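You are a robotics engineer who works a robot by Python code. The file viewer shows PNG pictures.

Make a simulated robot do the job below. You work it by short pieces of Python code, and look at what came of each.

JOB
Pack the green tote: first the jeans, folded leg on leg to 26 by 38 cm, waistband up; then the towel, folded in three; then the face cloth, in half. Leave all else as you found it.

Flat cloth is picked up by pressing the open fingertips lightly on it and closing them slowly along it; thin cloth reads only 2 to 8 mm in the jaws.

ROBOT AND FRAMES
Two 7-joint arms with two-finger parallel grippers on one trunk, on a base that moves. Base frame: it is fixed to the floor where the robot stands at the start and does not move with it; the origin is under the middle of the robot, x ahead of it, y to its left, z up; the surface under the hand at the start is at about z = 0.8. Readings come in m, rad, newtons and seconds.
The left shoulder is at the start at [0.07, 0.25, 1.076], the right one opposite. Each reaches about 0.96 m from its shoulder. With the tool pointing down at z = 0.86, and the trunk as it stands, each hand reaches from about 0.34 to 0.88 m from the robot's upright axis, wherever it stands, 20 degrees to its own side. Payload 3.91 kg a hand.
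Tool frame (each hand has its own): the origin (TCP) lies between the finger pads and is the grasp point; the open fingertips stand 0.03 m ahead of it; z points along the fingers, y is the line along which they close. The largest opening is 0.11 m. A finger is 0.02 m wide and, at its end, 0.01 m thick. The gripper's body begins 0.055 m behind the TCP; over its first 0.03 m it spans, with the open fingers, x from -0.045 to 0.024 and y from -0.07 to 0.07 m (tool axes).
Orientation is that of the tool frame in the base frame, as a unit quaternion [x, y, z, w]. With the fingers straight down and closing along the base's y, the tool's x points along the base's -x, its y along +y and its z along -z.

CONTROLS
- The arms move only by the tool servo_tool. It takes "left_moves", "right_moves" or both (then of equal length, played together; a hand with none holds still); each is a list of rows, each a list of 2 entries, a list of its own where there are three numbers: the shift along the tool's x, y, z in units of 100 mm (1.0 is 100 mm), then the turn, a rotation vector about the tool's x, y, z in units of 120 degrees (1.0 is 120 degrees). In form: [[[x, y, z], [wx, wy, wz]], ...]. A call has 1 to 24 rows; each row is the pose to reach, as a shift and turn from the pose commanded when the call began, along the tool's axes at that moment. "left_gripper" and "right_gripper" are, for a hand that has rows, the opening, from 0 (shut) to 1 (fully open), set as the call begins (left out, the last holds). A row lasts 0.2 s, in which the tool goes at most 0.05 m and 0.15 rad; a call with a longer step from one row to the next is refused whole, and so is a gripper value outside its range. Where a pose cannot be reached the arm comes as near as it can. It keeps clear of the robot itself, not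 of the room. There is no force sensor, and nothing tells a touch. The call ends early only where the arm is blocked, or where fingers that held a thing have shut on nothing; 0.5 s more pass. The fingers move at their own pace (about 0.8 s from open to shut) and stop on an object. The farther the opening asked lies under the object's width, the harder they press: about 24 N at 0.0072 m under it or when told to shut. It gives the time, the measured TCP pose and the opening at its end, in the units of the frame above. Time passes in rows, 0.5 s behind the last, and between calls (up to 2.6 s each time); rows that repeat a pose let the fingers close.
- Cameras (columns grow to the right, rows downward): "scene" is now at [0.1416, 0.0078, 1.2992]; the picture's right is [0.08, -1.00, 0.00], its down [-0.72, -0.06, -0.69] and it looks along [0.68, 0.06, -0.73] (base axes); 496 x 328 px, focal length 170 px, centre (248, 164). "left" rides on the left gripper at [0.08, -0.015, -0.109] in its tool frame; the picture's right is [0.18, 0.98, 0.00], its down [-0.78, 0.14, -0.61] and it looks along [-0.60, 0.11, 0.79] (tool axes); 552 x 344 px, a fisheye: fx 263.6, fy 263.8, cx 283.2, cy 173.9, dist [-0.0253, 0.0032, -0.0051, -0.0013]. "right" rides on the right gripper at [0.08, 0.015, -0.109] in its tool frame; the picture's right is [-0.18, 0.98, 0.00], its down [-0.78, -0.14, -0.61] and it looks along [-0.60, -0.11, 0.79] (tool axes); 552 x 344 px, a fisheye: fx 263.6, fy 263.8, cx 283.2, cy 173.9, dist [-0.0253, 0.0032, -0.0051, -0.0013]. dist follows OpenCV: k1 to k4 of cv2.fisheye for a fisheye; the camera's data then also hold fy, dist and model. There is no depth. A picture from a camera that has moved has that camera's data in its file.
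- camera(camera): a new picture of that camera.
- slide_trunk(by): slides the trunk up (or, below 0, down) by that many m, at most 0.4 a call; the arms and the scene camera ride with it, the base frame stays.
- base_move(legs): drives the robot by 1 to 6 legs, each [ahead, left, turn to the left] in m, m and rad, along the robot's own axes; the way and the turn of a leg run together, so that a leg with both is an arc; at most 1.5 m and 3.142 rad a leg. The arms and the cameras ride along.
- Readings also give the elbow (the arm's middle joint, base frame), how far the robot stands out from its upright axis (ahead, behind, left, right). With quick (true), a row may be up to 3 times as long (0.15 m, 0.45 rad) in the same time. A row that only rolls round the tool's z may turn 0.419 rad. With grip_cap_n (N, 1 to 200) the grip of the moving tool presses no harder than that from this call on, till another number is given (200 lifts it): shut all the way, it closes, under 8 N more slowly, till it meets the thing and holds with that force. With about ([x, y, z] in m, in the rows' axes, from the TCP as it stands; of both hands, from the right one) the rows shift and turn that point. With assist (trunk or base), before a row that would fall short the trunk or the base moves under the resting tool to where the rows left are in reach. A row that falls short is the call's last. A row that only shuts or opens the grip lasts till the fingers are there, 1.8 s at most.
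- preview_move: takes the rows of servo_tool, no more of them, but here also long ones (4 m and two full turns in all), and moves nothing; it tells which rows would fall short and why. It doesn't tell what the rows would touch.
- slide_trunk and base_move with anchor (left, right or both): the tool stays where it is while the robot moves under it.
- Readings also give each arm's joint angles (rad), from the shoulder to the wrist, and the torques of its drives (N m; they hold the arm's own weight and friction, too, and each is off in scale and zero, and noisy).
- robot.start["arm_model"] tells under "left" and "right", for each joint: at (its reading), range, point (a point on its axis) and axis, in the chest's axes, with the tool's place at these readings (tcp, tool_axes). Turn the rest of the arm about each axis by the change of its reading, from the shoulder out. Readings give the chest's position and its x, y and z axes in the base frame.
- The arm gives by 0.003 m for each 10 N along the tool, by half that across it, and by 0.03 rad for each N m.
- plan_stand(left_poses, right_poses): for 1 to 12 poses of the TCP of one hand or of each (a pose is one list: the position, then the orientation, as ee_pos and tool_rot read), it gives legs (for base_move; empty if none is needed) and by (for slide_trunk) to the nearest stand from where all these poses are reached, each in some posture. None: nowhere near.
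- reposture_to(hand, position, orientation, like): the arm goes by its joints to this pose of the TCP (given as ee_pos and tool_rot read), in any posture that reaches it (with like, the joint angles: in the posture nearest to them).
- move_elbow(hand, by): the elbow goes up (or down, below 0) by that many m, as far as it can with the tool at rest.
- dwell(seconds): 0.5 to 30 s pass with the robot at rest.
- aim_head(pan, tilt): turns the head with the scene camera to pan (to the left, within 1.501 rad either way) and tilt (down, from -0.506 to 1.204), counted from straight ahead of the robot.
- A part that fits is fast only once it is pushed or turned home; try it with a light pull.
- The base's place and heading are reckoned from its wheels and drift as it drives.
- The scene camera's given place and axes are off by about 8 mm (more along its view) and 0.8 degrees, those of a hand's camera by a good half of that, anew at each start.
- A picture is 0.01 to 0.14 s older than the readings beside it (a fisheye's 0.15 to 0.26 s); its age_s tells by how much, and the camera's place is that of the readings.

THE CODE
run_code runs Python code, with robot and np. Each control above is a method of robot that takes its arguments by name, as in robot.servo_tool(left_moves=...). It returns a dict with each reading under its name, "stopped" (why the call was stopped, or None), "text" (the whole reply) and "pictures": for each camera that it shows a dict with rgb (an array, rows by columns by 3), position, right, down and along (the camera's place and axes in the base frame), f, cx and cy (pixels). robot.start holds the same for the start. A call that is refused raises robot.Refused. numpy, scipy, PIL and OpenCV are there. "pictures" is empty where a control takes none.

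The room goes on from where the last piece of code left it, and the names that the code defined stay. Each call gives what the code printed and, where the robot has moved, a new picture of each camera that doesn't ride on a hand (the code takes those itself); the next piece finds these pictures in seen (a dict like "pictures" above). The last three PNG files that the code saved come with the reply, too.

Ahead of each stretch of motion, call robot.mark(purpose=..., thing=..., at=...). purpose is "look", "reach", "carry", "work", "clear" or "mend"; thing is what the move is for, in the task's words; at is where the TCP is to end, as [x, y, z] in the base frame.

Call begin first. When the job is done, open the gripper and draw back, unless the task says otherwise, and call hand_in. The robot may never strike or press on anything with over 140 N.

Request:
begin()

```text
The code runs in /workdir/runs/start0.
time_s: 0.0
left_ee_pos: [0.5185, 0.2911, 1.0144]
left_tool_rot: [-0.004, 1.0, 0.002, -0.003]
left_opening: 0.1102
left_joint angles: [1.93, 1.005, -1.663, 1.95, 1.829, -1.702, 0.96]
left_joint torques: [20.26, -6.36, 9.83, -1.54, 0.06, 0.07, 0.06]
left_elbow: [0.2869, 0.5771, 1.1552]
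right_ee_pos: [0.4644, -0.1933, 1.0371]
right_tool_rot: [0.004, 1.0, 0.002, 0.0]
right_opening: 0.1102
right_joint angles: [1.913, 0.85, -1.532, 2.086, -1.227, 1.709, -1.868]
right_joint torques: [17.14, -1.33, 6.36, -3.91, -0.11, -0.17, -0.08]
right_elbow: [0.3328, -0.537, 1.1699]
trunk travel left (down, up): [-0.511, 0.429]
robot x, y, heading: [-0.0014, -0.0008, -0.001]
stands out: [0.57, 0.29, 0.65, 0.6]
chest position: [0.0038, 0.0004, 1.0753]
chest axes: [[1.0, 0.0, -0.0035], [0.0, 1.0, -0.0003], [0.0035, 0.0003, 1.0]]
head pan, tilt: [0.084, 0.812]
at 0 s; pictures: scene
```

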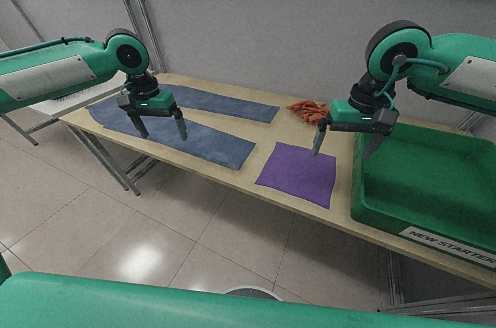

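```python
from PIL import Image
print(robot.start.keys())
print(robot.start['arm_model'])
def save(p,name,s=2):
    im=Image.fromarray(p['rgb']); im=im.resize((im.width*s,im.height*s),Image.LANCZOS); im.save(name)
for c in ['scene','left','right']:
    r=robot.camera(camera=c)
    p=r['pictures'][c]
    print({k:v for k,v in p.items() if k!='rgb'})
    save(p,c+'.png',3 if c=='scene' else 2)
print(r['text'])
```

```text
dict_keys(['stopped', 'text', 'time_s', 'left_ee_pos', 'left_tool_rot', 'left_opening', 'left_joint angles', 'left_joint torques', 'left_elbow', 'right_ee_pos', 'right_tool_rot', 'right_opening', 'right_joint angles', 'right_joint torques', 'right_elbow', 'trunk travel left (down, up)', 'robot x, y, heading', 'stands out', 'chest position', 'chest axes', 'head pan, tilt', 'pictures', 'arm_model'])
{'left': {'at': [1.93051, 1.00566, -1.66243, 1.94936, 1.82841, -1.70152, 0.95958], 'range': [[-1.15192, 2.96706], [-0.40143, 2.56563], [-2.56563, 2.56563], [0.03491, 2.51327], [-2.86234, 2.86234], [-2.00713, 2.00713], [-3.00197, 3.00197]], 'point': [[0.0662, 0.1741, 0.0006], [0.0662, 0.2497, 0.0006], [0.1263, 0.351, 0.0235], [0.2828, 0.5768, 0.0811], [0.3663, 0.493, 0.1013], [0.5112, 0.2898, 0.1334], [0.5112, 0.29, 0.0784]], 'axis': [[0.0, -1.0, -0.0003], [-0.3552, -0.0003, 0.9348], [-0.5005, -0.8445, -0.1905], [0.2815, 0.0493, -0.9583], [-0.5757, 0.8076, -0.1276], [-0.814, -0.5808, -0.0031], [-0.0009, -0.004, 1.0]], 'slides': [False, False, False, False, False, False, False], 'tcp': [0.5114, 0.2905, -0.0566], 'tool_axes': [[-1.0, -0.0085, -0.001], [-0.0085, 1.0, 0.004], [0.0009, 0.004, -1.0]]}, 'right': {'at': [1.91306, 0.84963, -1.53222, 2.08602, -1.22714, 1.70815, -1.86803], 'range': [[-1.15192, 2.96706], [-0.40143, 2.56563], [-2.56563, 2.56563], [0.03491, 2.51327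], [-2.86234, 2.86234], [-2.00713, 2.00713], [-3.00197, 3.00197]], 'point': [[0.0662, -0.1747, 0.0005], [0.0662, -0.2503, 0.0005], [0.1408, -0.3404, 0.0273], [0.3286, -0.5375, 0.0957], [0.3813, -0.4323, 0.1194], [0.456, -0.1948, 0.1553], [0.4564, -0.1945, 0.1003]], 'axis': [[0.0, -1.0, -0.0003], [0.3389, 0.0003, -0.9408], [0.6212, -0.7511, 0.2236], [-0.3659, -0.0257, 0.9303], [0.2969, 0.9442, 0.1428], [-0.9537, 0.3006, -0.0047], [0.0062, 0.0043, -1.0]], 'slides': [False, False, False, False, False, False, False], 'tcp': [0.4572, -0.194, -0.0347], 'tool_axes': [[-0.9999, 0.008, -0.0062], [0.0079, 1.0, 0.0043], [0.0062, 0.0043, -1.0]]}}
{'position': array([0.1416, 0.0078, 1.2992]), 'right': array([ 0.0845, -0.9964,  0.    ]), 'down': array([-0.7247, -0.0614, -0.6863]), 'along': array([ 0.6838,  0.058 , -0.7273]), 'f': 170.4, 'cx': 248.0, 'cy': 164.0, 'age_s': 0.013}
{'position': array([0.4386, 0.2749, 1.1243]), 'right': array([-0.1863,  0.9824,  0.0041]), 'down': array([0.7784, 0.145 , 0.6107]), 'along': array([ 0.5994,  0.117 , -0.7919]), 'f': 263.6, 'cx': 283.2, 'cy': 173.9, 'fy': 263.8, 'dist': array([-0.0253,  0.0032, -0.0051, -0.0013]), 'model': 'fisheye', 'age_s': 0.195}
{'position': array([ 0.3852, -0.178 ,  1.1468]), 'right': array([0.1864, 0.9824, 0.003 ]), 'down': array([ 0.7752, -0.1489,  0.6138]), 'along': array([ 0.6035, -0.1122, -0.7894]), 'f': 263.6, 'cx': 283.2, 'cy': 173.9, 'fy': 263.8, 'dist': array([-0.0253,  0.0032, -0.0051, -0.0013]), 'model': 'fisheye', 'age_s': 0.179}
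taken
at 0 s; pictures: scene.png, left.png, right.png
```

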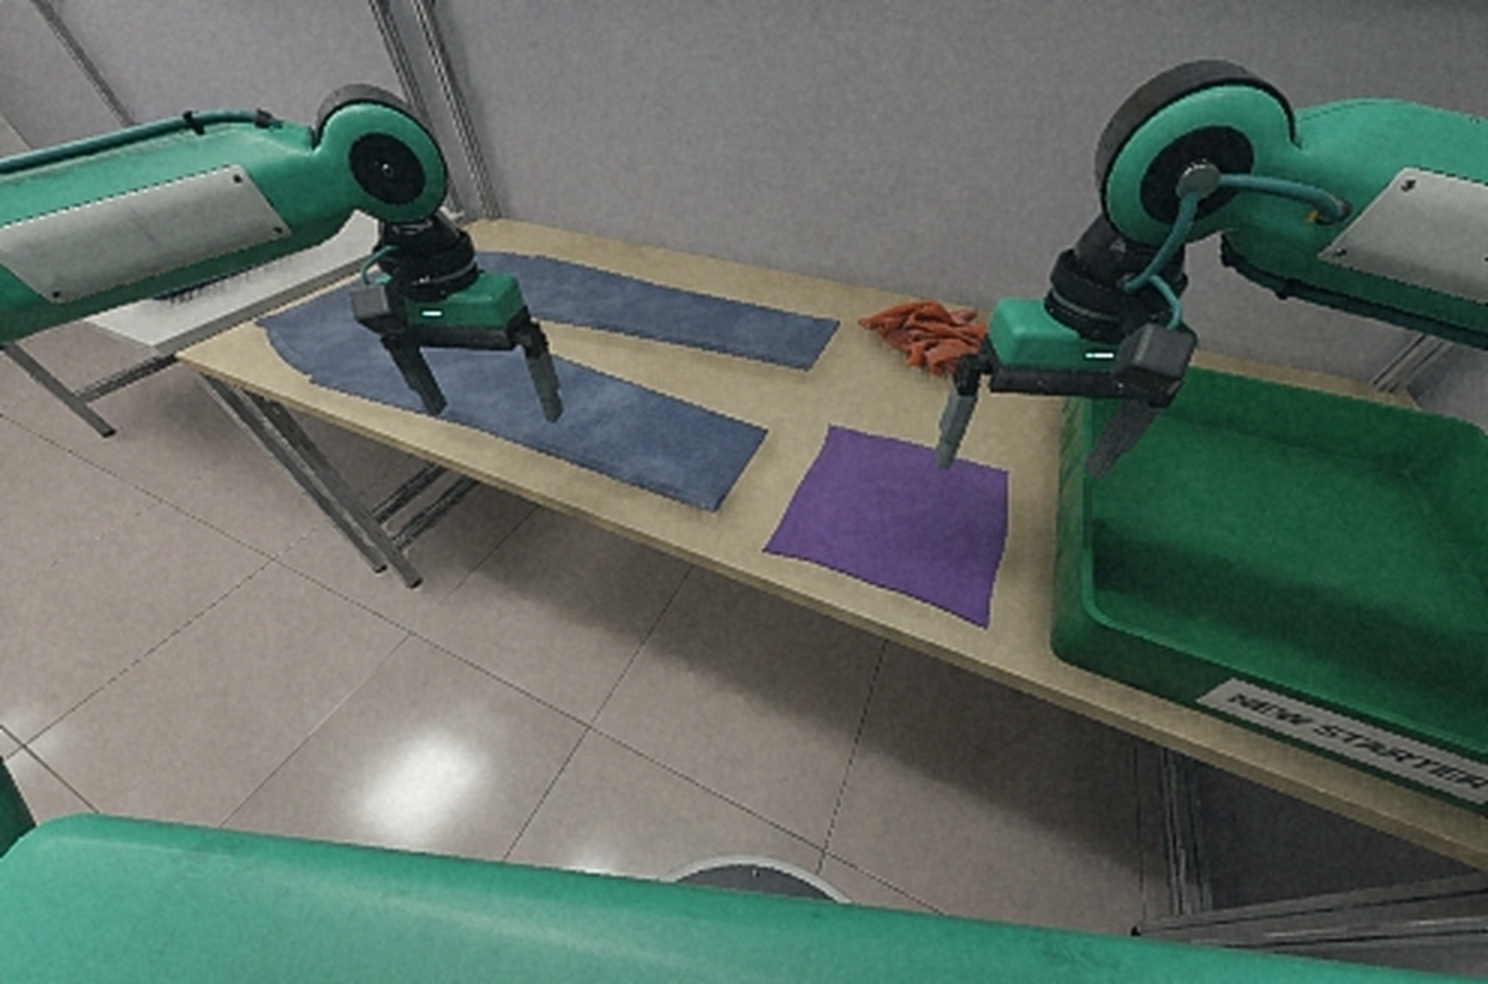

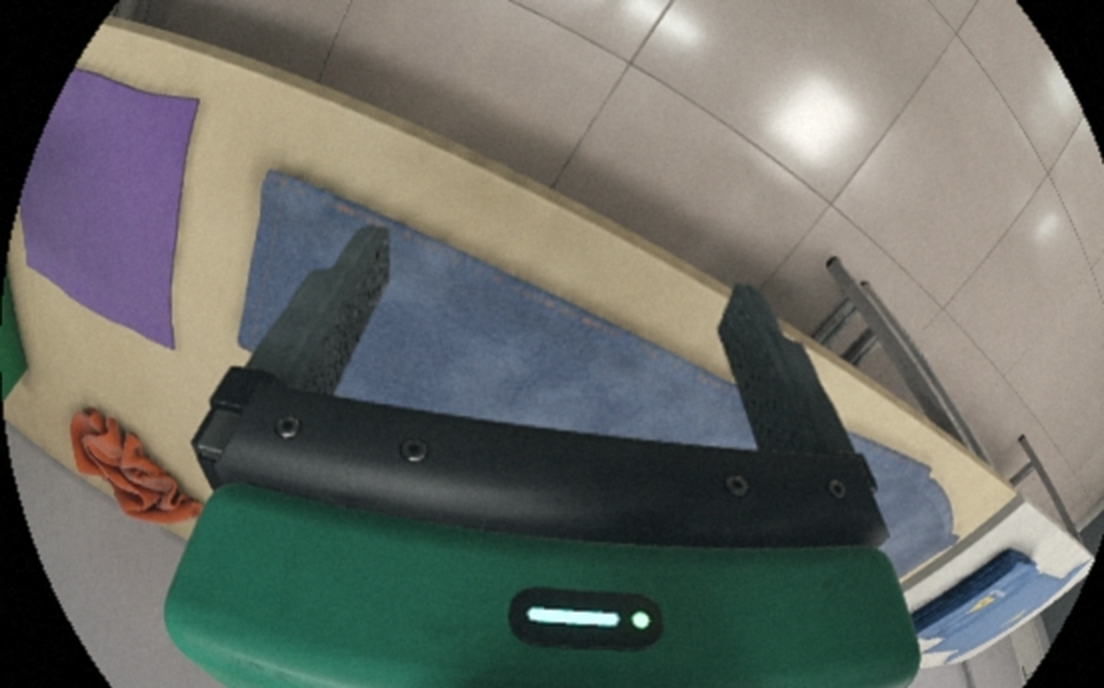

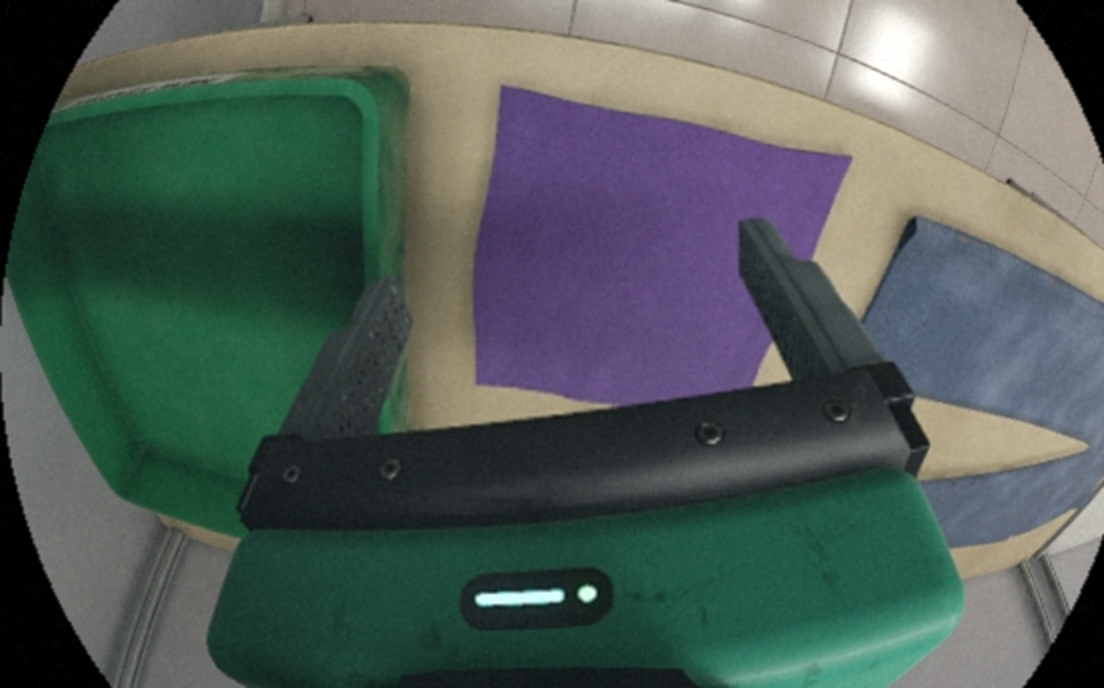

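```python
import cv2
from scipy.spatial.transform import Rotation as Rot
def proj(p,P):
    P=np.asarray(P,float); d=P-p['position']
    x=d@p['right']; y=d@p['down']; z=d@p['along']
    if p.get('model')=='fisheye':
        r=np.hypot(x,y); th=np.arctan2(r,z); k=p['dist']
        td=th*(1+k[0]*th**2+k[1]*th**4+k[2]*th**6+k[3]*th**8)
        s=td/np.maximum(r,1e-9)
        u=p['cx']+p['f']*x*s; v=p['cy']+p['fy']*y*s
        bad=th>1.25
    else:
        u=p['cx']+p['f']*x/np.maximum(z,1e-6); v=p['cy']+p['f']*y/np.maximum(z,1e-6); bad=z<0.01
    u=np.where(bad,-1e4,u); v=np.where(bad,-1e4,v)
    return np.stack([u,v],-1)
def ray(p,u,v):
    if p.get('model')=='fisheye':
        a=(u-p['cx'])/p['f']; b=(v-p['cy'])/p['fy']; td=np.hypot(a,b); th=td; k=p['dist']
        for _ in range(20): th=td/(1+k[0]*th**2+k[1]*th**4+k[2]*th**6+k[3]*th**8)
        d=np.array([np.sin(th)*a/max(td,1e-9),np.sin(th)*b/max(td,1e-9),np.cos(th)])
    else: d=np.array([(u-p['cx'])/p['f'],(v-p['cy'])/p['f'],1])
    D=d[0]*p['right']+d[1]*p['down']+d[2]*p['along']; return D/np.linalg.norm(D)
def hit(p,u,v,z=0.8):
    D=ray(p,u,v); return p['position']+D*(z-p['position'][2])/D[2]
def tri(obs):
    A=np.zeros((3,3)); b=np.zeros(3)
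    for p,u,v in obs:
        D=ray(p,u,v); M=np.eye(3)-np.outer(D,D); A+=M; b+=M@p['position']
    X=np.linalg.solve(A,b)
    return X,[np.round(proj(p,X)-[u,v],1) for p,u,v in obs]
def topdown(p,xr,yr,z=0.8,res=0.002,name=None,grid=0.1,fr=None):
    # image up = +x, left = +y
    xs=np.arange(xr[1],xr[0],-res); ys=np.arange(yr[1],yr[0],-res)
    X,Y=np.meshgrid(xs,ys,indexing='ij'); P=np.stack([X,Y,np.full_like(X,z)],-1)
    if fr is not None: P=fr(P)
    uv=proj(p,P).astype(np.float32)
    im=cv2.remap(np.ascontiguousarray(p['rgb']),uv[...,0],uv[...,1],cv2.INTER_CUBIC)
    if grid:
        ov=im.copy()
        for x in np.arange(np.ceil(xr[0]/grid)*grid,xr[1],grid):
            r=int(round((xr[1]-x)/res)); cv2.line(ov,(0,r),(im.shape[1],r),(255,255,255),1); cv2.putText(im,'%.2f'%x,(2,r-2),0,0.4,(255,255,0),1);cv2.putText(ov,'%.2f'%x,(2,r-2),0,0.4,(255,255,0),1)
        for y in np.arange(np.ceil(yr[0]/grid)*grid,yr[1],grid):
            c=int(round((yr[1]-y)/res)); cv2.line(ov,(c,0),(c,im.shape[0]),(255,255,255),1); cv2.putText(im,'%.2f'%y,(c+2,12),0,0.4,(255,255,0),1);cv2.putText(ov,'%.2f'%y,(c+2,12),0,0.4,(255,255,0),1)
        im=cv2.addWeighted(im,0.75,ov,0.25,0)
    if name: Image.fromarray(im).save(name)
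    return im
P0={c:robot.camera(camera=c)['pictures'][c] for c in ['scene','left','right']}
for c in P0: topdown(P0[c],(0.0,1.5),(-1.0,1.5),name='td_'+c+'.png')
```

```text
at 0 s; pictures: td_scene.png, td_left.png, td_right.png
```

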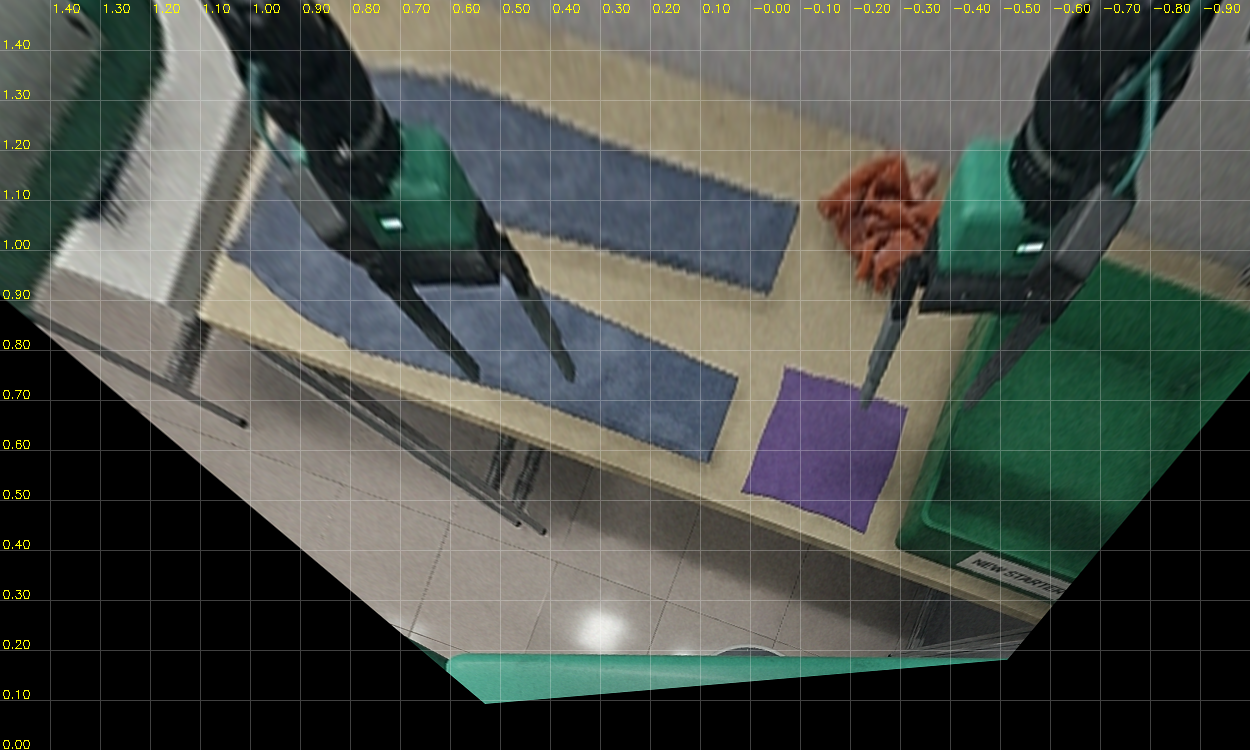

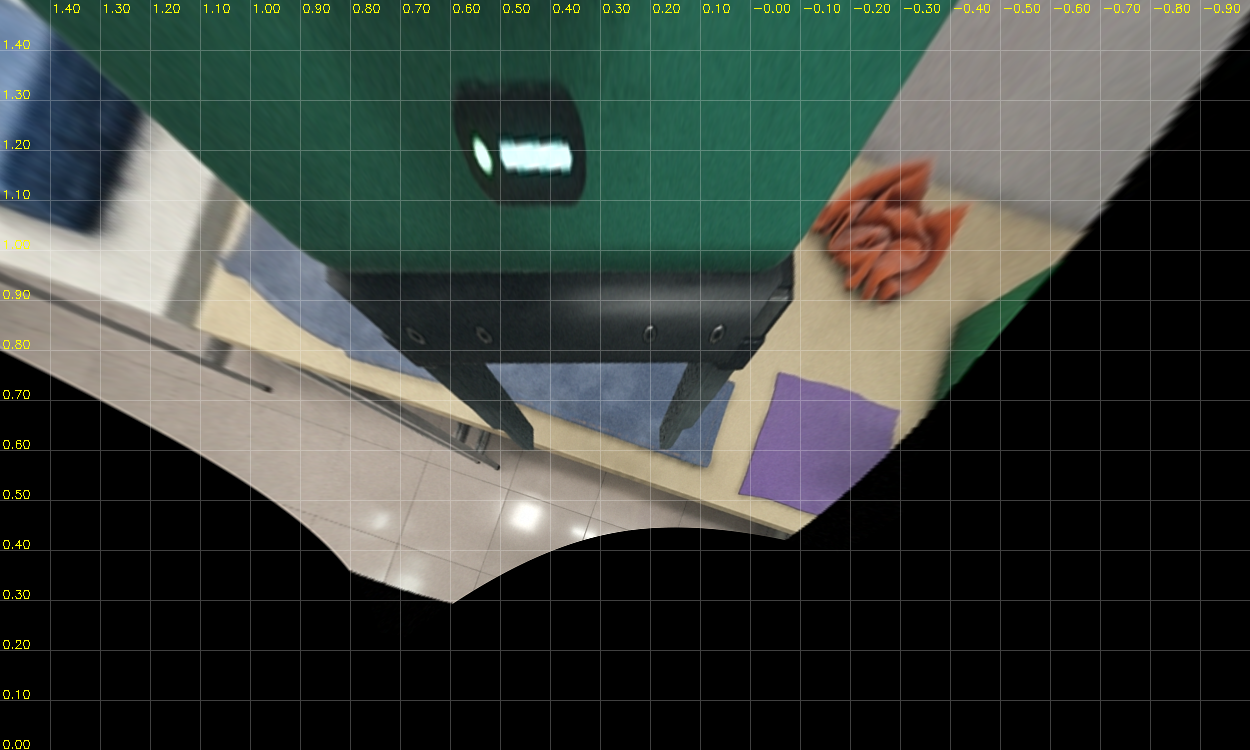

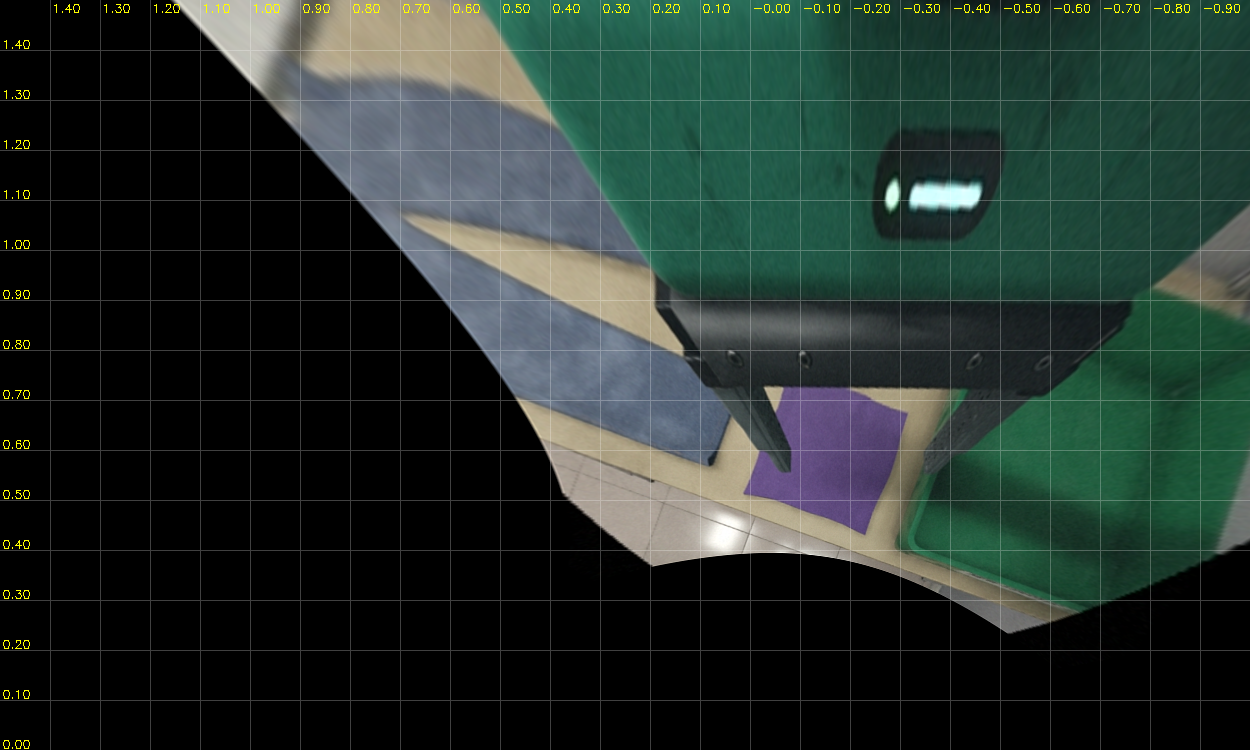

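```python
robot.mark(purpose='look',thing='green tote',at=[0.4644,-0.1933,1.0371])
r=robot.aim_head(pan=-0.85,tilt=0.7); print(r['text'])
pR=robot.camera(camera='scene')['pictures']['scene']; save(pR,'a.png',3)
robot.mark(purpose='look',thing='jeans',at=[0.5185,0.2911,1.0144])
r=robot.aim_head(pan=0.8,tilt=0.6)
pL=robot.camera(camera='scene')['pictures']['scene']; save(pL,'b.png',3)
```

```text
time_s: 1.6
left_ee_pos: [0.5186, 0.2913, 1.0144]
left_tool_rot: [-0.004, 1.0, 0.002, -0.003]
left_opening: 0.1102
left_joint angles: [1.93, 1.005, -1.662, 1.948, 1.829, -1.702, 0.958]
left_joint torques: [19.45, -5.55, 10.39, -1.85, 0.02, -0.02, 0.12]
left_elbow: [0.2869, 0.5771, 1.1552]
right_ee_pos: [0.4645, -0.1932, 1.0373]
right_tool_rot: [0.004, 1.0, 0.002, -0.001]
right_opening: 0.1102
right_joint angles: [1.913, 0.848, -1.532, 2.084, -1.227, 1.709, -1.868]
right_joint torques: [17.2, -0.53, 6.94, -3.67, -0.19, -0.08, -0.04]
right_elbow: [0.3328, -0.537, 1.1699]
trunk travel left (down, up): [-0.511, 0.429]
robot x, y, heading: [-0.0014, -0.0008, -0.001]
stands out: [0.57, 0.29, 0.65, 0.6]
chest position: [0.0038, 0.0004, 1.0753]
chest axes: [[1.0, 0.0, -0.0035], [0.0, 1.0, -0.0003], [0.0035, 0.0003, 1.0]]
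head pan, tilt: [-0.85, 0.7]
at 4 s; pictures: scene, a.png, b.png
```

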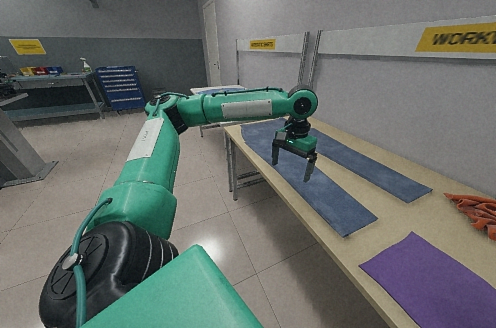

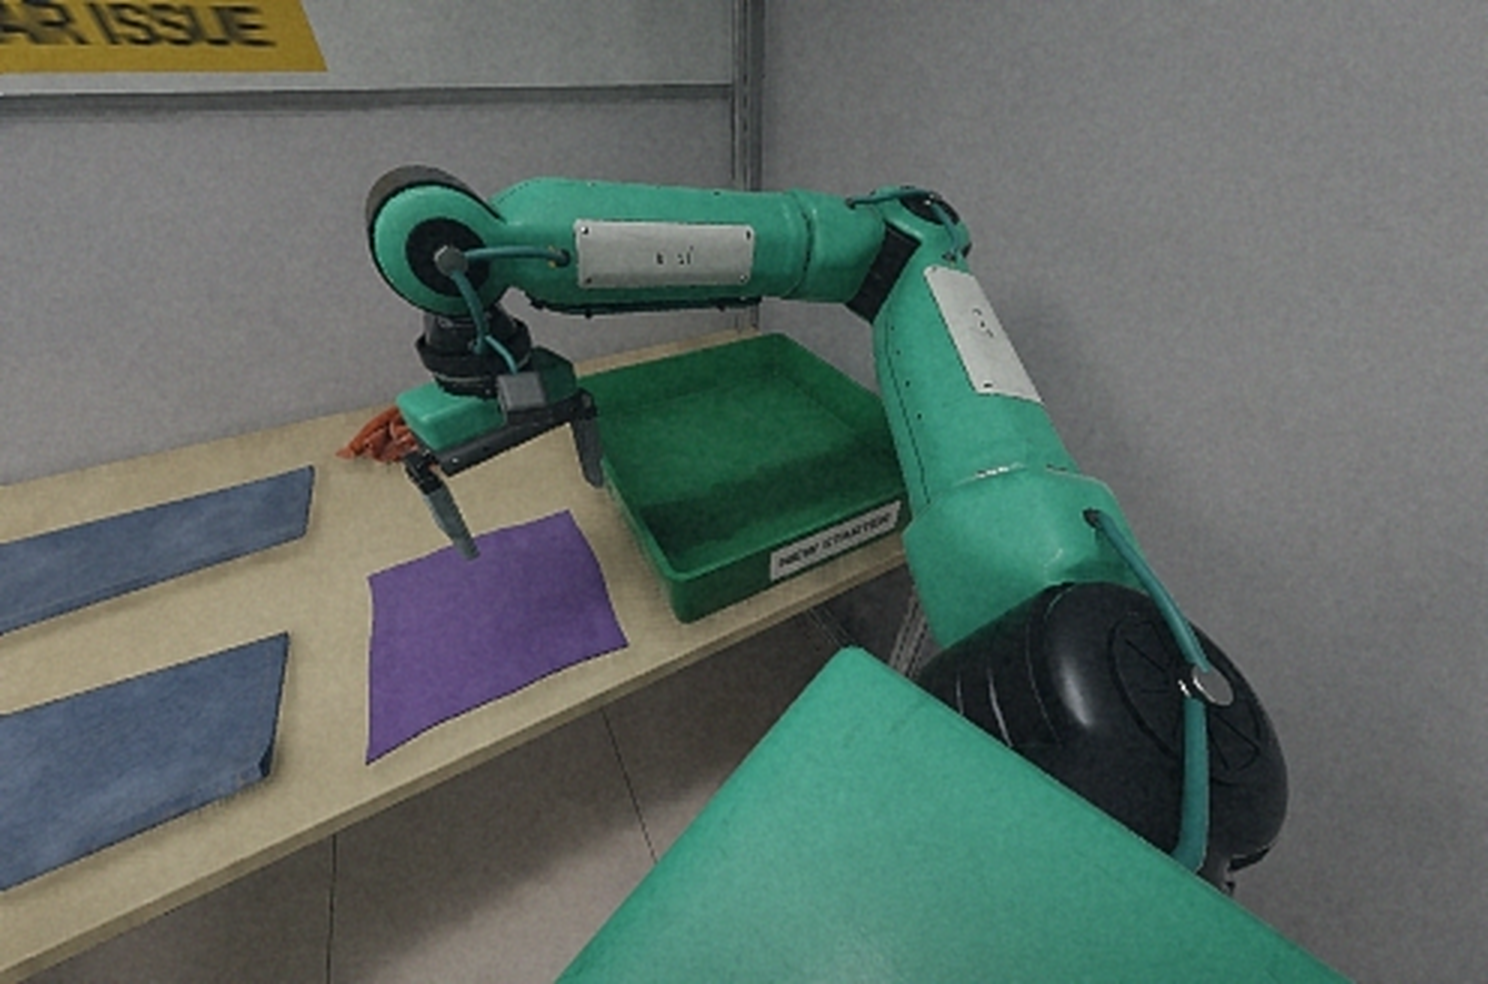

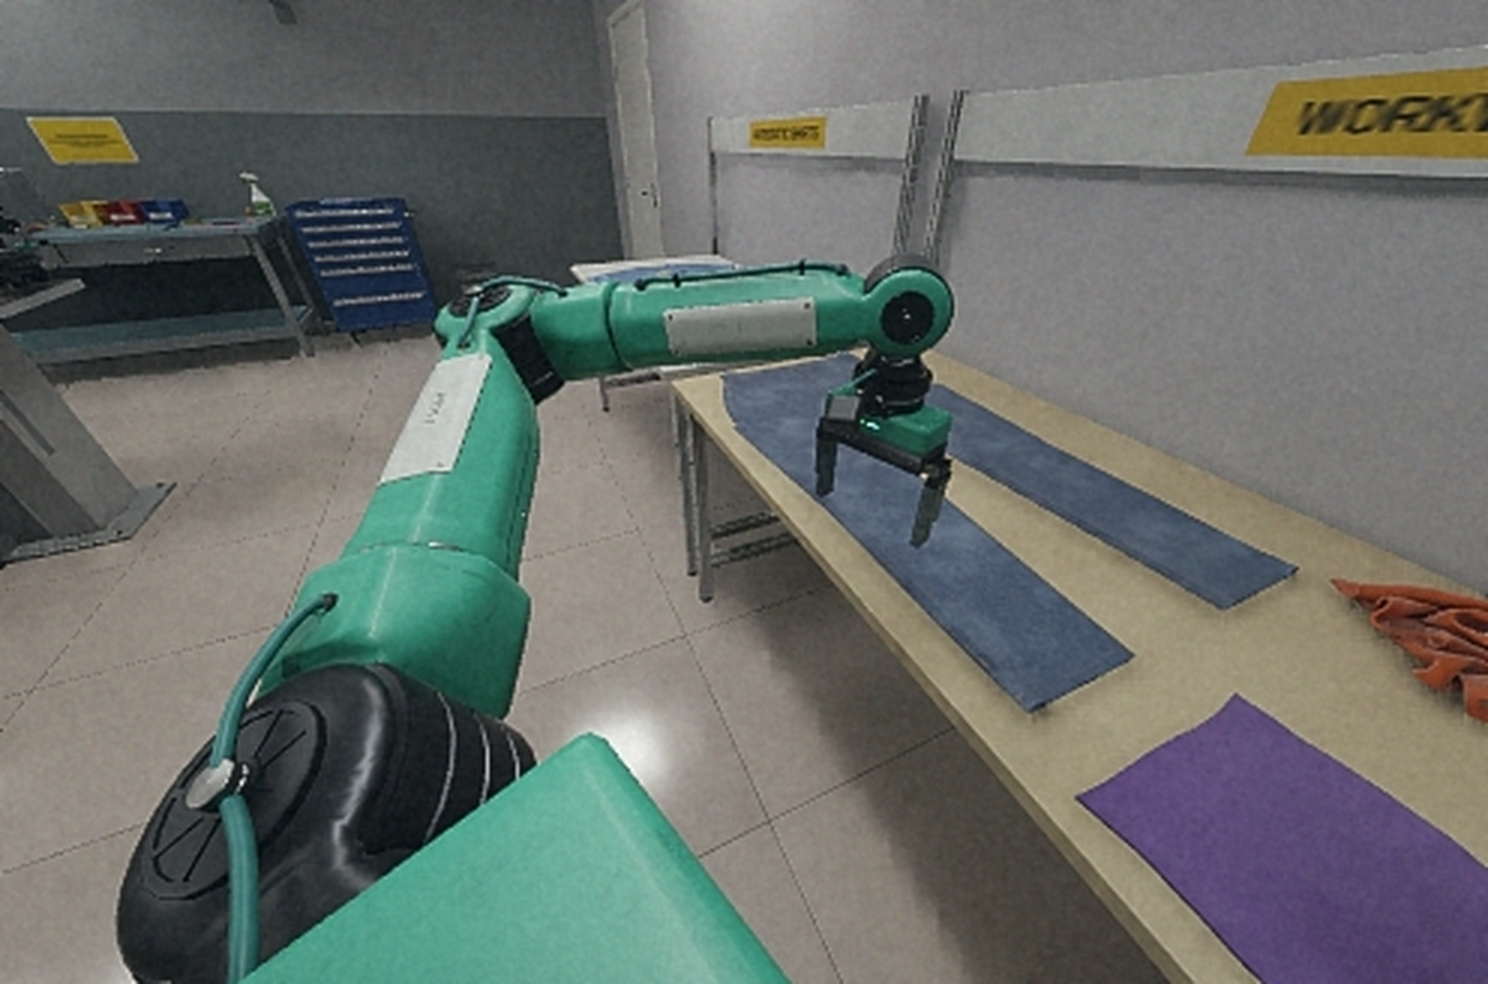

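```python
TH=np.radians(-20.0)
Rz=lambda a: np.array([[np.cos(a),-np.sin(a),0],[np.sin(a),np.cos(a),0],[0,0,1]])
RT=Rz(TH)
T2B=lambda P: np.asarray(P,float)@RT.T
B2T=lambda P: np.asarray(P,float)@RT
a=topdown(P0['scene'],(0.2,1.4),(-1.0,1.6),fr=T2B,name='a.png')
b=topdown(pR,(0.2,1.4),(-1.0,1.6),fr=T2B,name='b.png')
c=topdown(pL,(0.2,1.4),(-1.0,1.6),fr=T2B,name='c.png')
```

```text
at 4 s; pictures: a.png, b.png, c.png
```

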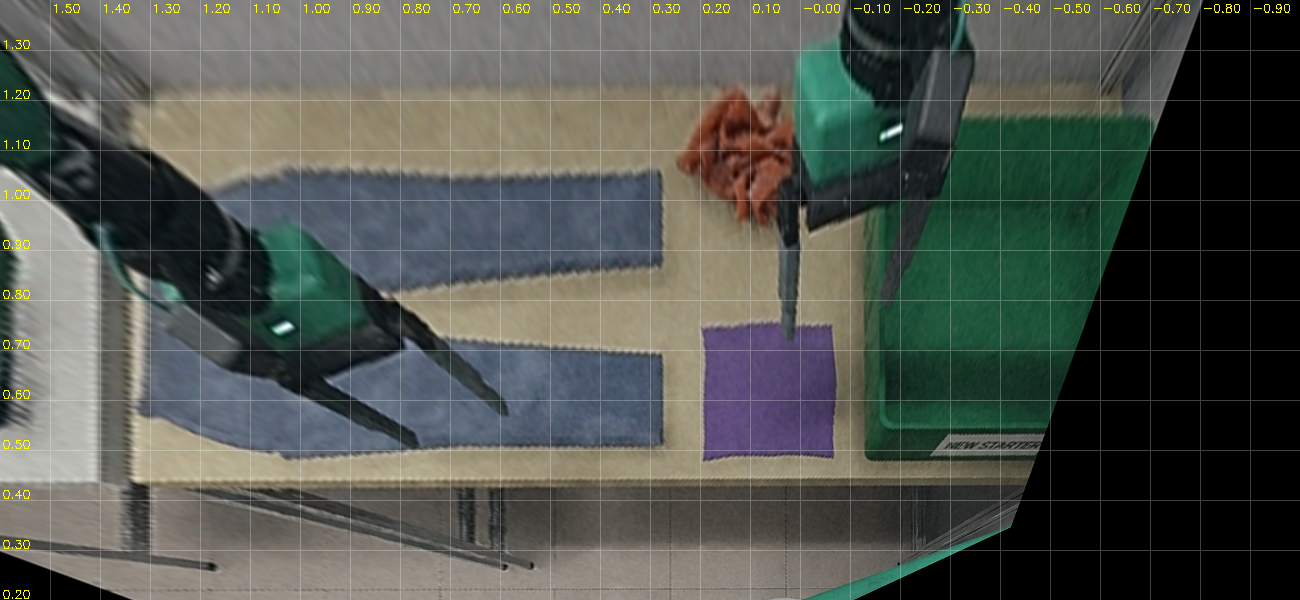

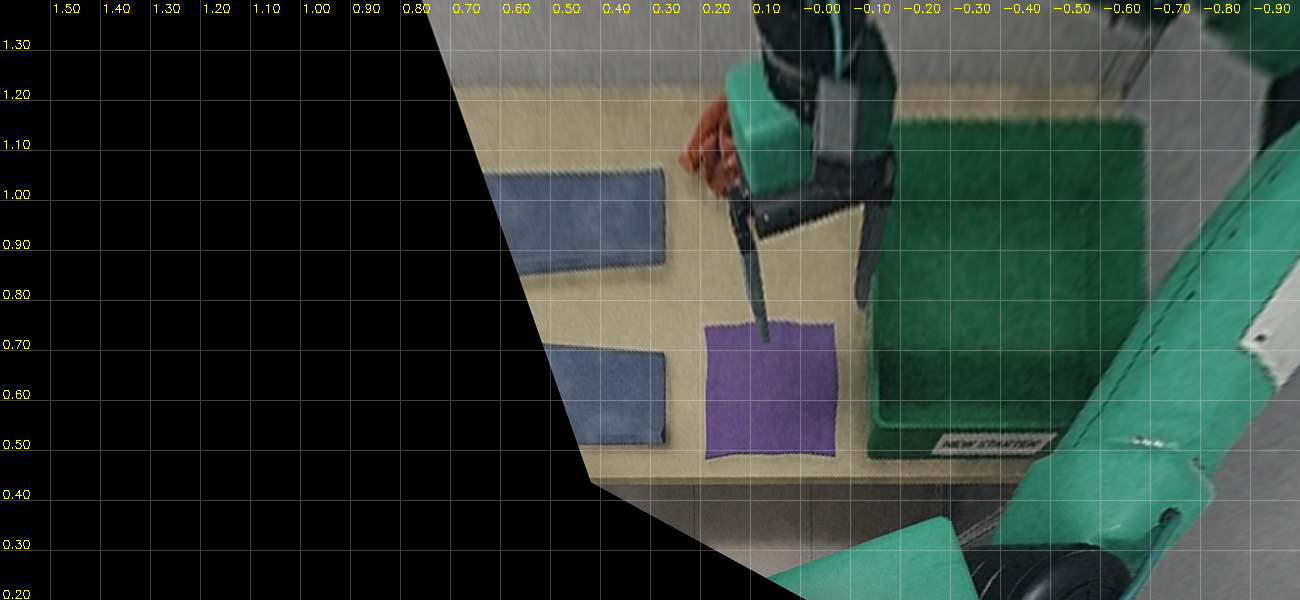

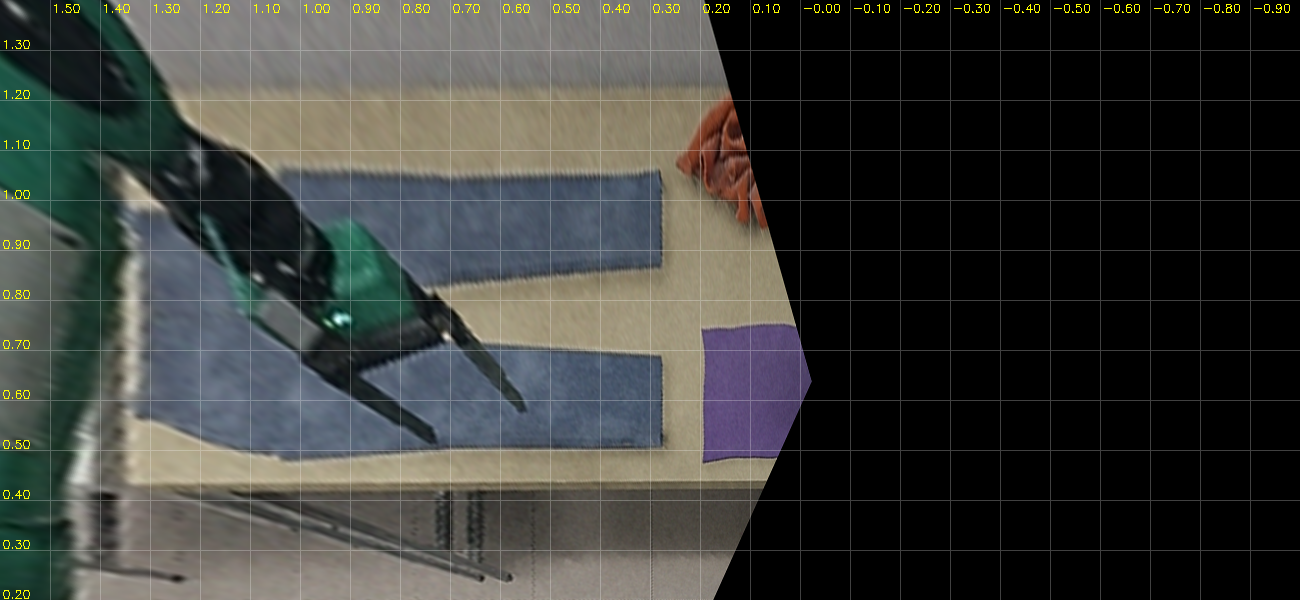

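```python
def qdown(yaw=0,tilt=0):
    # tool down, closing along base y when yaw=0; tilt>0 points the fingers forward
    R=Rz(yaw)@Rot.from_rotvec([0,-tilt,0]).as_matrix()@np.diag([-1.,1,-1])
    return R
def pose(p,R): return list(map(float,p))+list(map(float,Rot.from_matrix(R).as_quat()))
for tilt in (0,0.35):
  L=[pose(T2B([u,1.2,0.83]),qdown(TH,tilt)) for u in (1.0,0.55)]
  Rr=[pose(T2B([u,0.32,0.83]),qdown(TH,tilt)) for u in (1.03,0.52)]
  r=robot.plan_stand(left_poses=L,right_poses=Rr); print(r['text'])
# tote: rim height from two views
big=lambda p,box,s,name: Image.fromarray(p['rgb']).crop(box).resize(((box[2]-box[0])*s,(box[3]-box[1])*s),Image.BICUBIC).save(name)
big(P0['scene'],(330,100,496,328),5,'a.png')
big(pR,(170,90,330,240),7,'b.png')
```

```text
legs: [[0.675, 0.525, 0.0], [0.0, 0.0, -0.262]]
by: 0.2
legs: [[0.675, 0.6, 0.0]]
by: 0.2
at 4 s; pictures: scene, a.png, b.png
```

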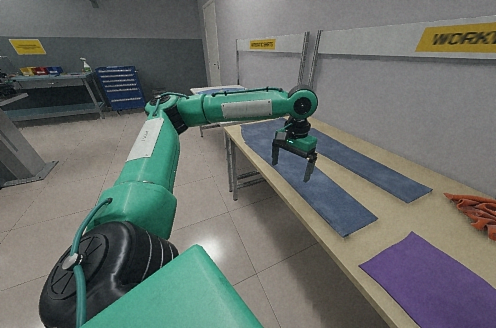

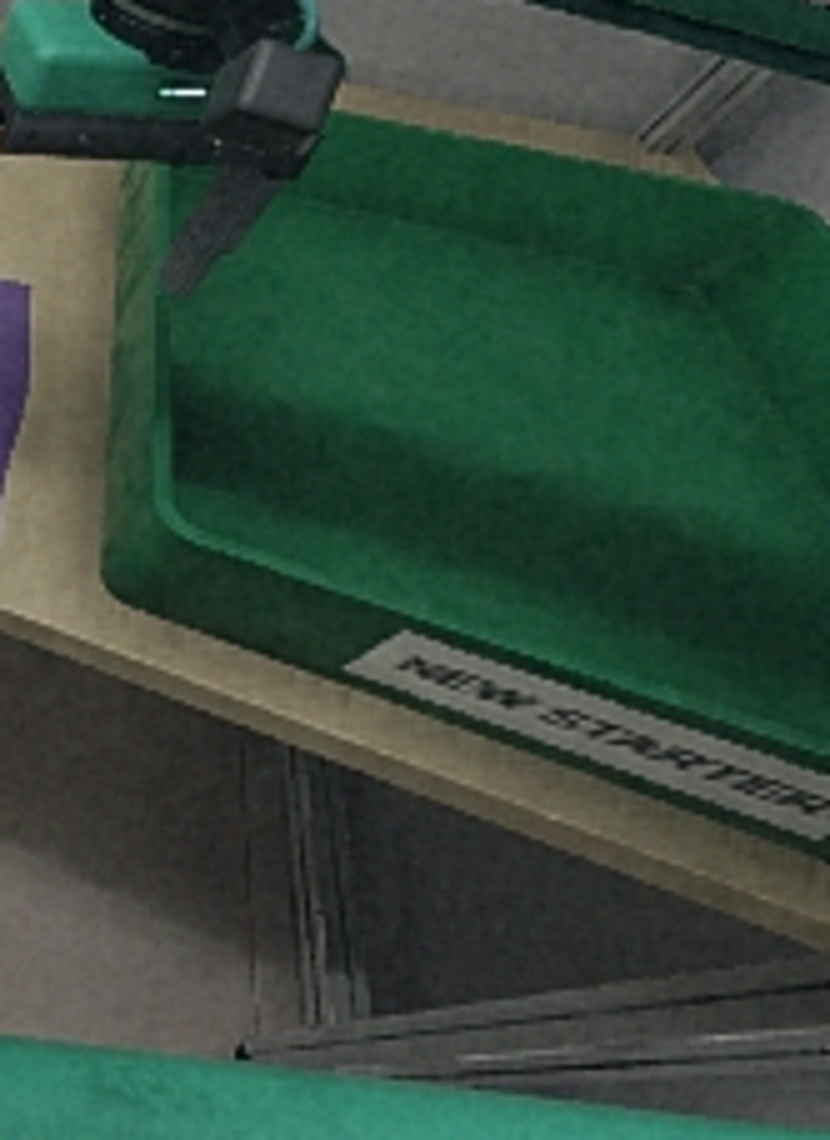

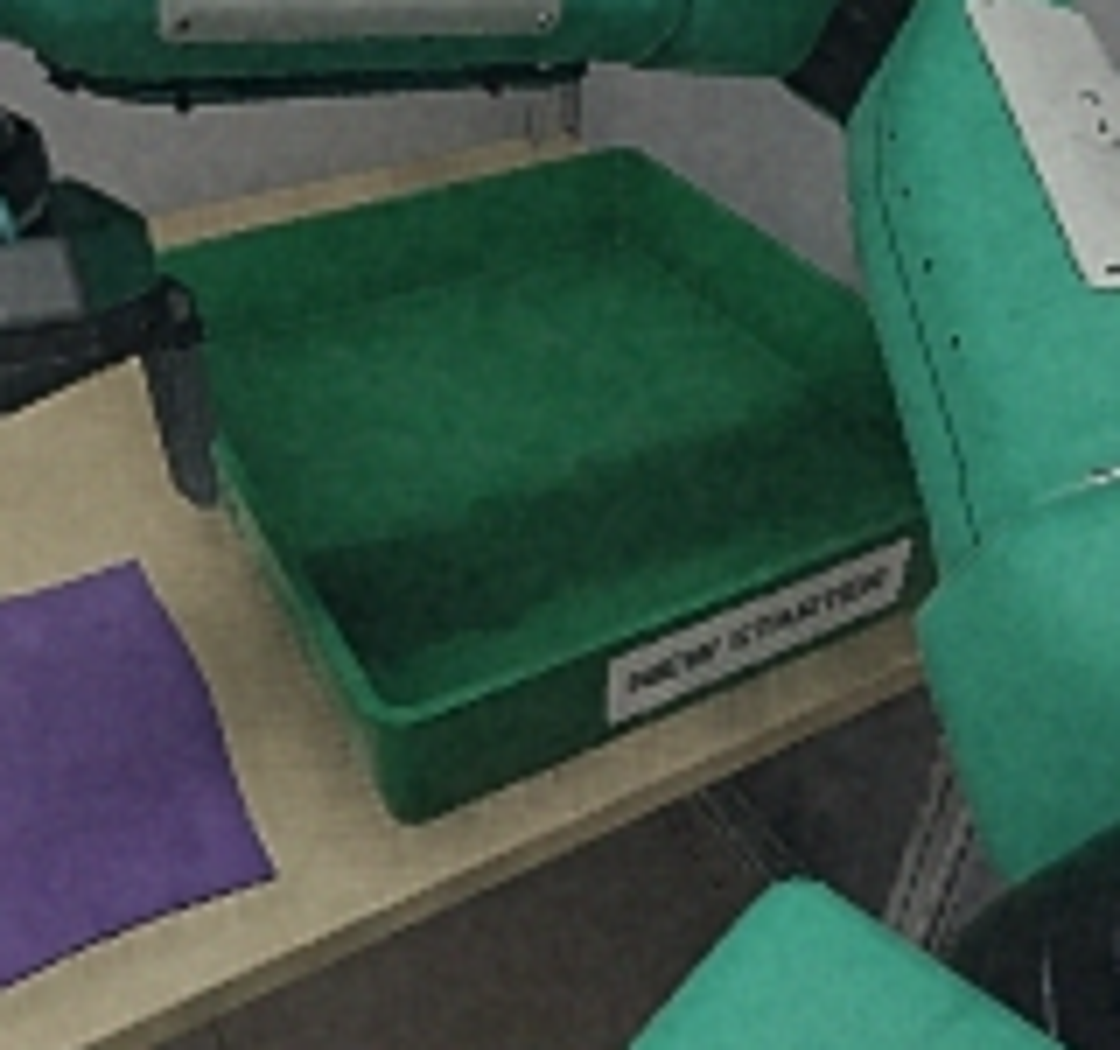

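```python
print(pL['position'],pR['position'])
print(tri([(P0['scene'],85/3,815/3),(pL,593/3,735/3)]))
print(hit(pR,853/3,648/3,1.15),hit(pL,593/3,735/3,1.15),hit(P0['scene'],85/3,815/3,1.15))
AM=robot.start['arm_model']
def fk(side,q,allp=False):
    m=AM[side]; R=np.eye(3); t=np.zeros(3); pts=[]; axs=[]
    for i in range(7):
        a=np.array(m['axis'][i]); a=a/np.linalg.norm(a); p=np.array(m['point'][i])
        pts.append(R@p+t); axs.append(R@a)
        Ri=Rot.from_rotvec(a*(q[i]-m['at'][i])).as_matrix()
        t=R@(p-Ri@p)+t; R=R@Ri
    P=R@np.array(m['tcp'])+t; Rt=R@np.array(m['tool_axes']).T
    return (P,Rt,np.array(pts),np.array(axs)) if allp else (P,Rt)
print(fk('left',robot.start['left_joint angles']))
# tote rim corners in table axes
for nm,(u,v) in dict(nl=(170+385/7,90+720/7),fr=(170+635/7,90+148/7)).items():
    print(nm,B2T(hit(pR,u,v,0.882)))
print('foot',B2T(hit(pR,170+405/7,90+826/7,0.8)))
big(P0['scene'],(150,230,496,328),4,'a.png')
```

```text
[0.1223 0.0699 1.3186] [ 0.116  -0.0694  1.3093]
(array([0.15531758, 0.17956535, 1.14551074]), [array([-1.2,  2.8]), array([ 1.2, -1.5])])
[ 0.15446075 -0.17238029  1.15      ] [0.15270217 0.17615319 1.15      ] [0.1566326  0.17534593 1.15      ]
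(array([ 0.51104022,  0.29019823, -0.05707881]), array([[-1.00000649e+00, -7.71681894e-03, -8.73178598e-04],
       [-7.72451763e-03,  1.00000300e+00,  4.75103844e-03],
       [ 7.70487302e-04,  4.76545638e-03, -9.99996738e-01]]))
nl [ 0.48407004 -0.13425775  0.882     ]
fr [ 0.97870552 -0.57842501  0.882     ]
foot [ 0.48249435 -0.13705503  0.8       ]
at 4 s; pictures: a.png
```

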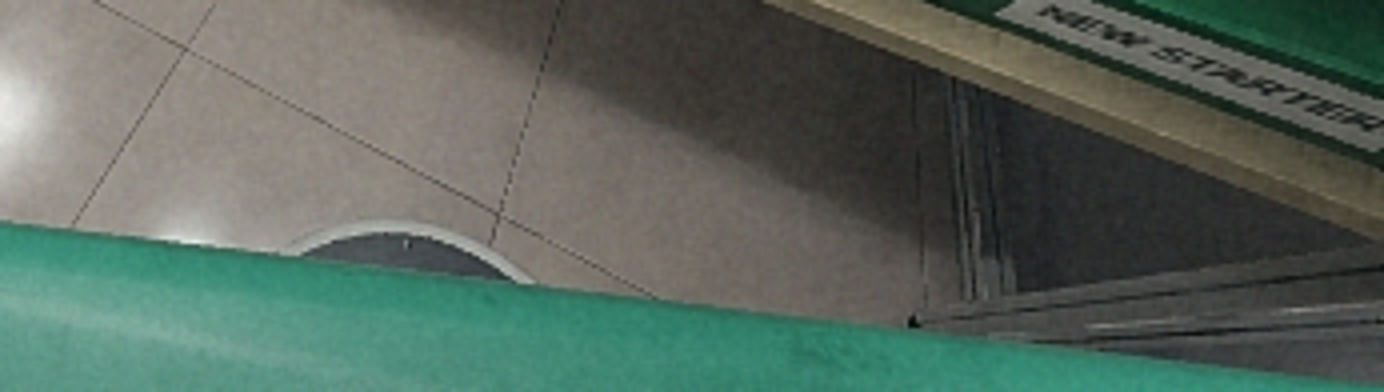

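```python
print('wall foot',B2T(hit(P0['scene'],150+945/4,230+80/4,0.0)),B2T(hit(P0['scene'],150+975/4,230+290/4,0.0)))
S={}
def upd(r):
    for k,v in r.items():
        if k not in('pictures','text'): S[k]=v
    return r
upd(r if 'left_ee_pos' in r else robot.start)
def leg_to(u,v,hd=TH):
    x,y,h=S['robot x, y, heading']; g=T2B([u,v,0])
    d=Rz(-h)@(g-np.array([x,y,0])); th=hd-h
    if abs(th)<1e-4: return [float(d[0]),float(d[1]),float(th)]
    V=np.array([[np.sin(th),-(1-np.cos(th))],[1-np.cos(th),np.sin(th)]])/th
    w=np.linalg.solve(V,d[:2]); return [float(w[0]),float(w[1]),float(th)]
def st():
    x,y,h=S['robot x, y, heading']
    print('t',S['time_s'],'base',np.round(B2T([x,y,0])[:2],3),round(np.degrees(h-TH),1),'chest z',S['chest position'][2],'stop',S.get('stopped'))
    for s in('left','right'):
        R=RT.T@Rot.from_quat(S[s+'_tool_rot']).as_matrix()
        print(s,np.round(B2T(S[s+'_ee_pos']),4),'z',np.round(R[:,2],2),'y',np.round(R[:,1],2),'open',S[s+'_opening'],'elb',np.round(B2T(S[s+'_elbow']),2),'q',np.round(S[s+'_joint angles'],2))
lg=leg_to(0.23,0.76); print(lg)
robot.mark(purpose='reach',thing='jeans',at=list(map(float,T2B([0.75,1.05,1.014]))))
upd(robot.aim_head(pan=0.0,tilt=0.85))
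r=upd(robot.base_move(legs=[lg])); print(r['text']); st()
P1={c:robot.camera(camera=c)['pictures'][c] for c in ['scene','left','right']}
save(P1['scene'],'a.png',3)
topdown(P1['scene'],(0.35,1.3),(-0.1,1.5),fr=T2B,res=0.00125,name='b.png');
```

```text
wall foot [ 0.89338192 -0.67274467  0.        ] [ 0.58096859 -0.68842986  0.        ]
[0.36118385719663415, 0.7133208659089322, -0.3480658503988659]
time_s: 9.3
left_ee_pos: [1.0625, 0.7019, 1.0143]
left_tool_rot: [0.179, 0.984, 0.002, -0.003]
left_opening: 0.1102
left_joint angles: [1.93, 1.007, -1.662, 1.95, 1.829, -1.702, 0.96]
left_joint torques: [20.73, -6.06, 10.29, -1.29, 0.15, 0.04, 0.04]
left_elbow: [0.9479, 1.0511, 1.1549]
right_ee_pos: [0.8384, 0.2693, 1.0377]
right_tool_rot: [0.186, 0.982, 0.001, -0.001]
right_opening: 0.1102
right_joint angles: [1.915, 0.85, -1.532, 2.086, -1.225, 1.709, -1.868]
right_joint torques: [17.63, -0.09, 6.64, -3.65, -0.12, -0.1, -0.11]
right_elbow: [0.591, -0.0061, 1.1701]
trunk travel left (down, up): [-0.511, 0.429]
robot x, y, heading: [0.4702, 0.6152, -0.373]
stands out: [0.57, 0.29, 0.65, 0.6]
chest position: [0.4782, 0.6153, 1.0753]
chest axes: [[0.9332, -0.3594, -0.0042], [0.3593, 0.9332, -0.0021], [0.0047, 0.0004, 1.0]]
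head pan, tilt: [-0.002, 0.85]
t 9.3 base [0.231 0.739] -1.4 chest z 1.0753 stop None
left [0.7584 1.023  1.0143] z [-0.01  0.   -1.  ] y [0.01 1.   0.  ] open 0.1102 elb [0.53 1.31 1.15] q [ 1.93  1.01 -1.66  1.95  1.83 -1.7   0.96]
right [0.6957 0.5398 1.0377] z [-0.  0. -1.] y [0.03 1.   0.  ] open 0.1102 elb [0.56 0.2  1.17] q [ 1.92  0.85 -1.53  2.09 -1.23  1.71 -1.87]
at 9 s; pictures: scene, a.png, b.png
```

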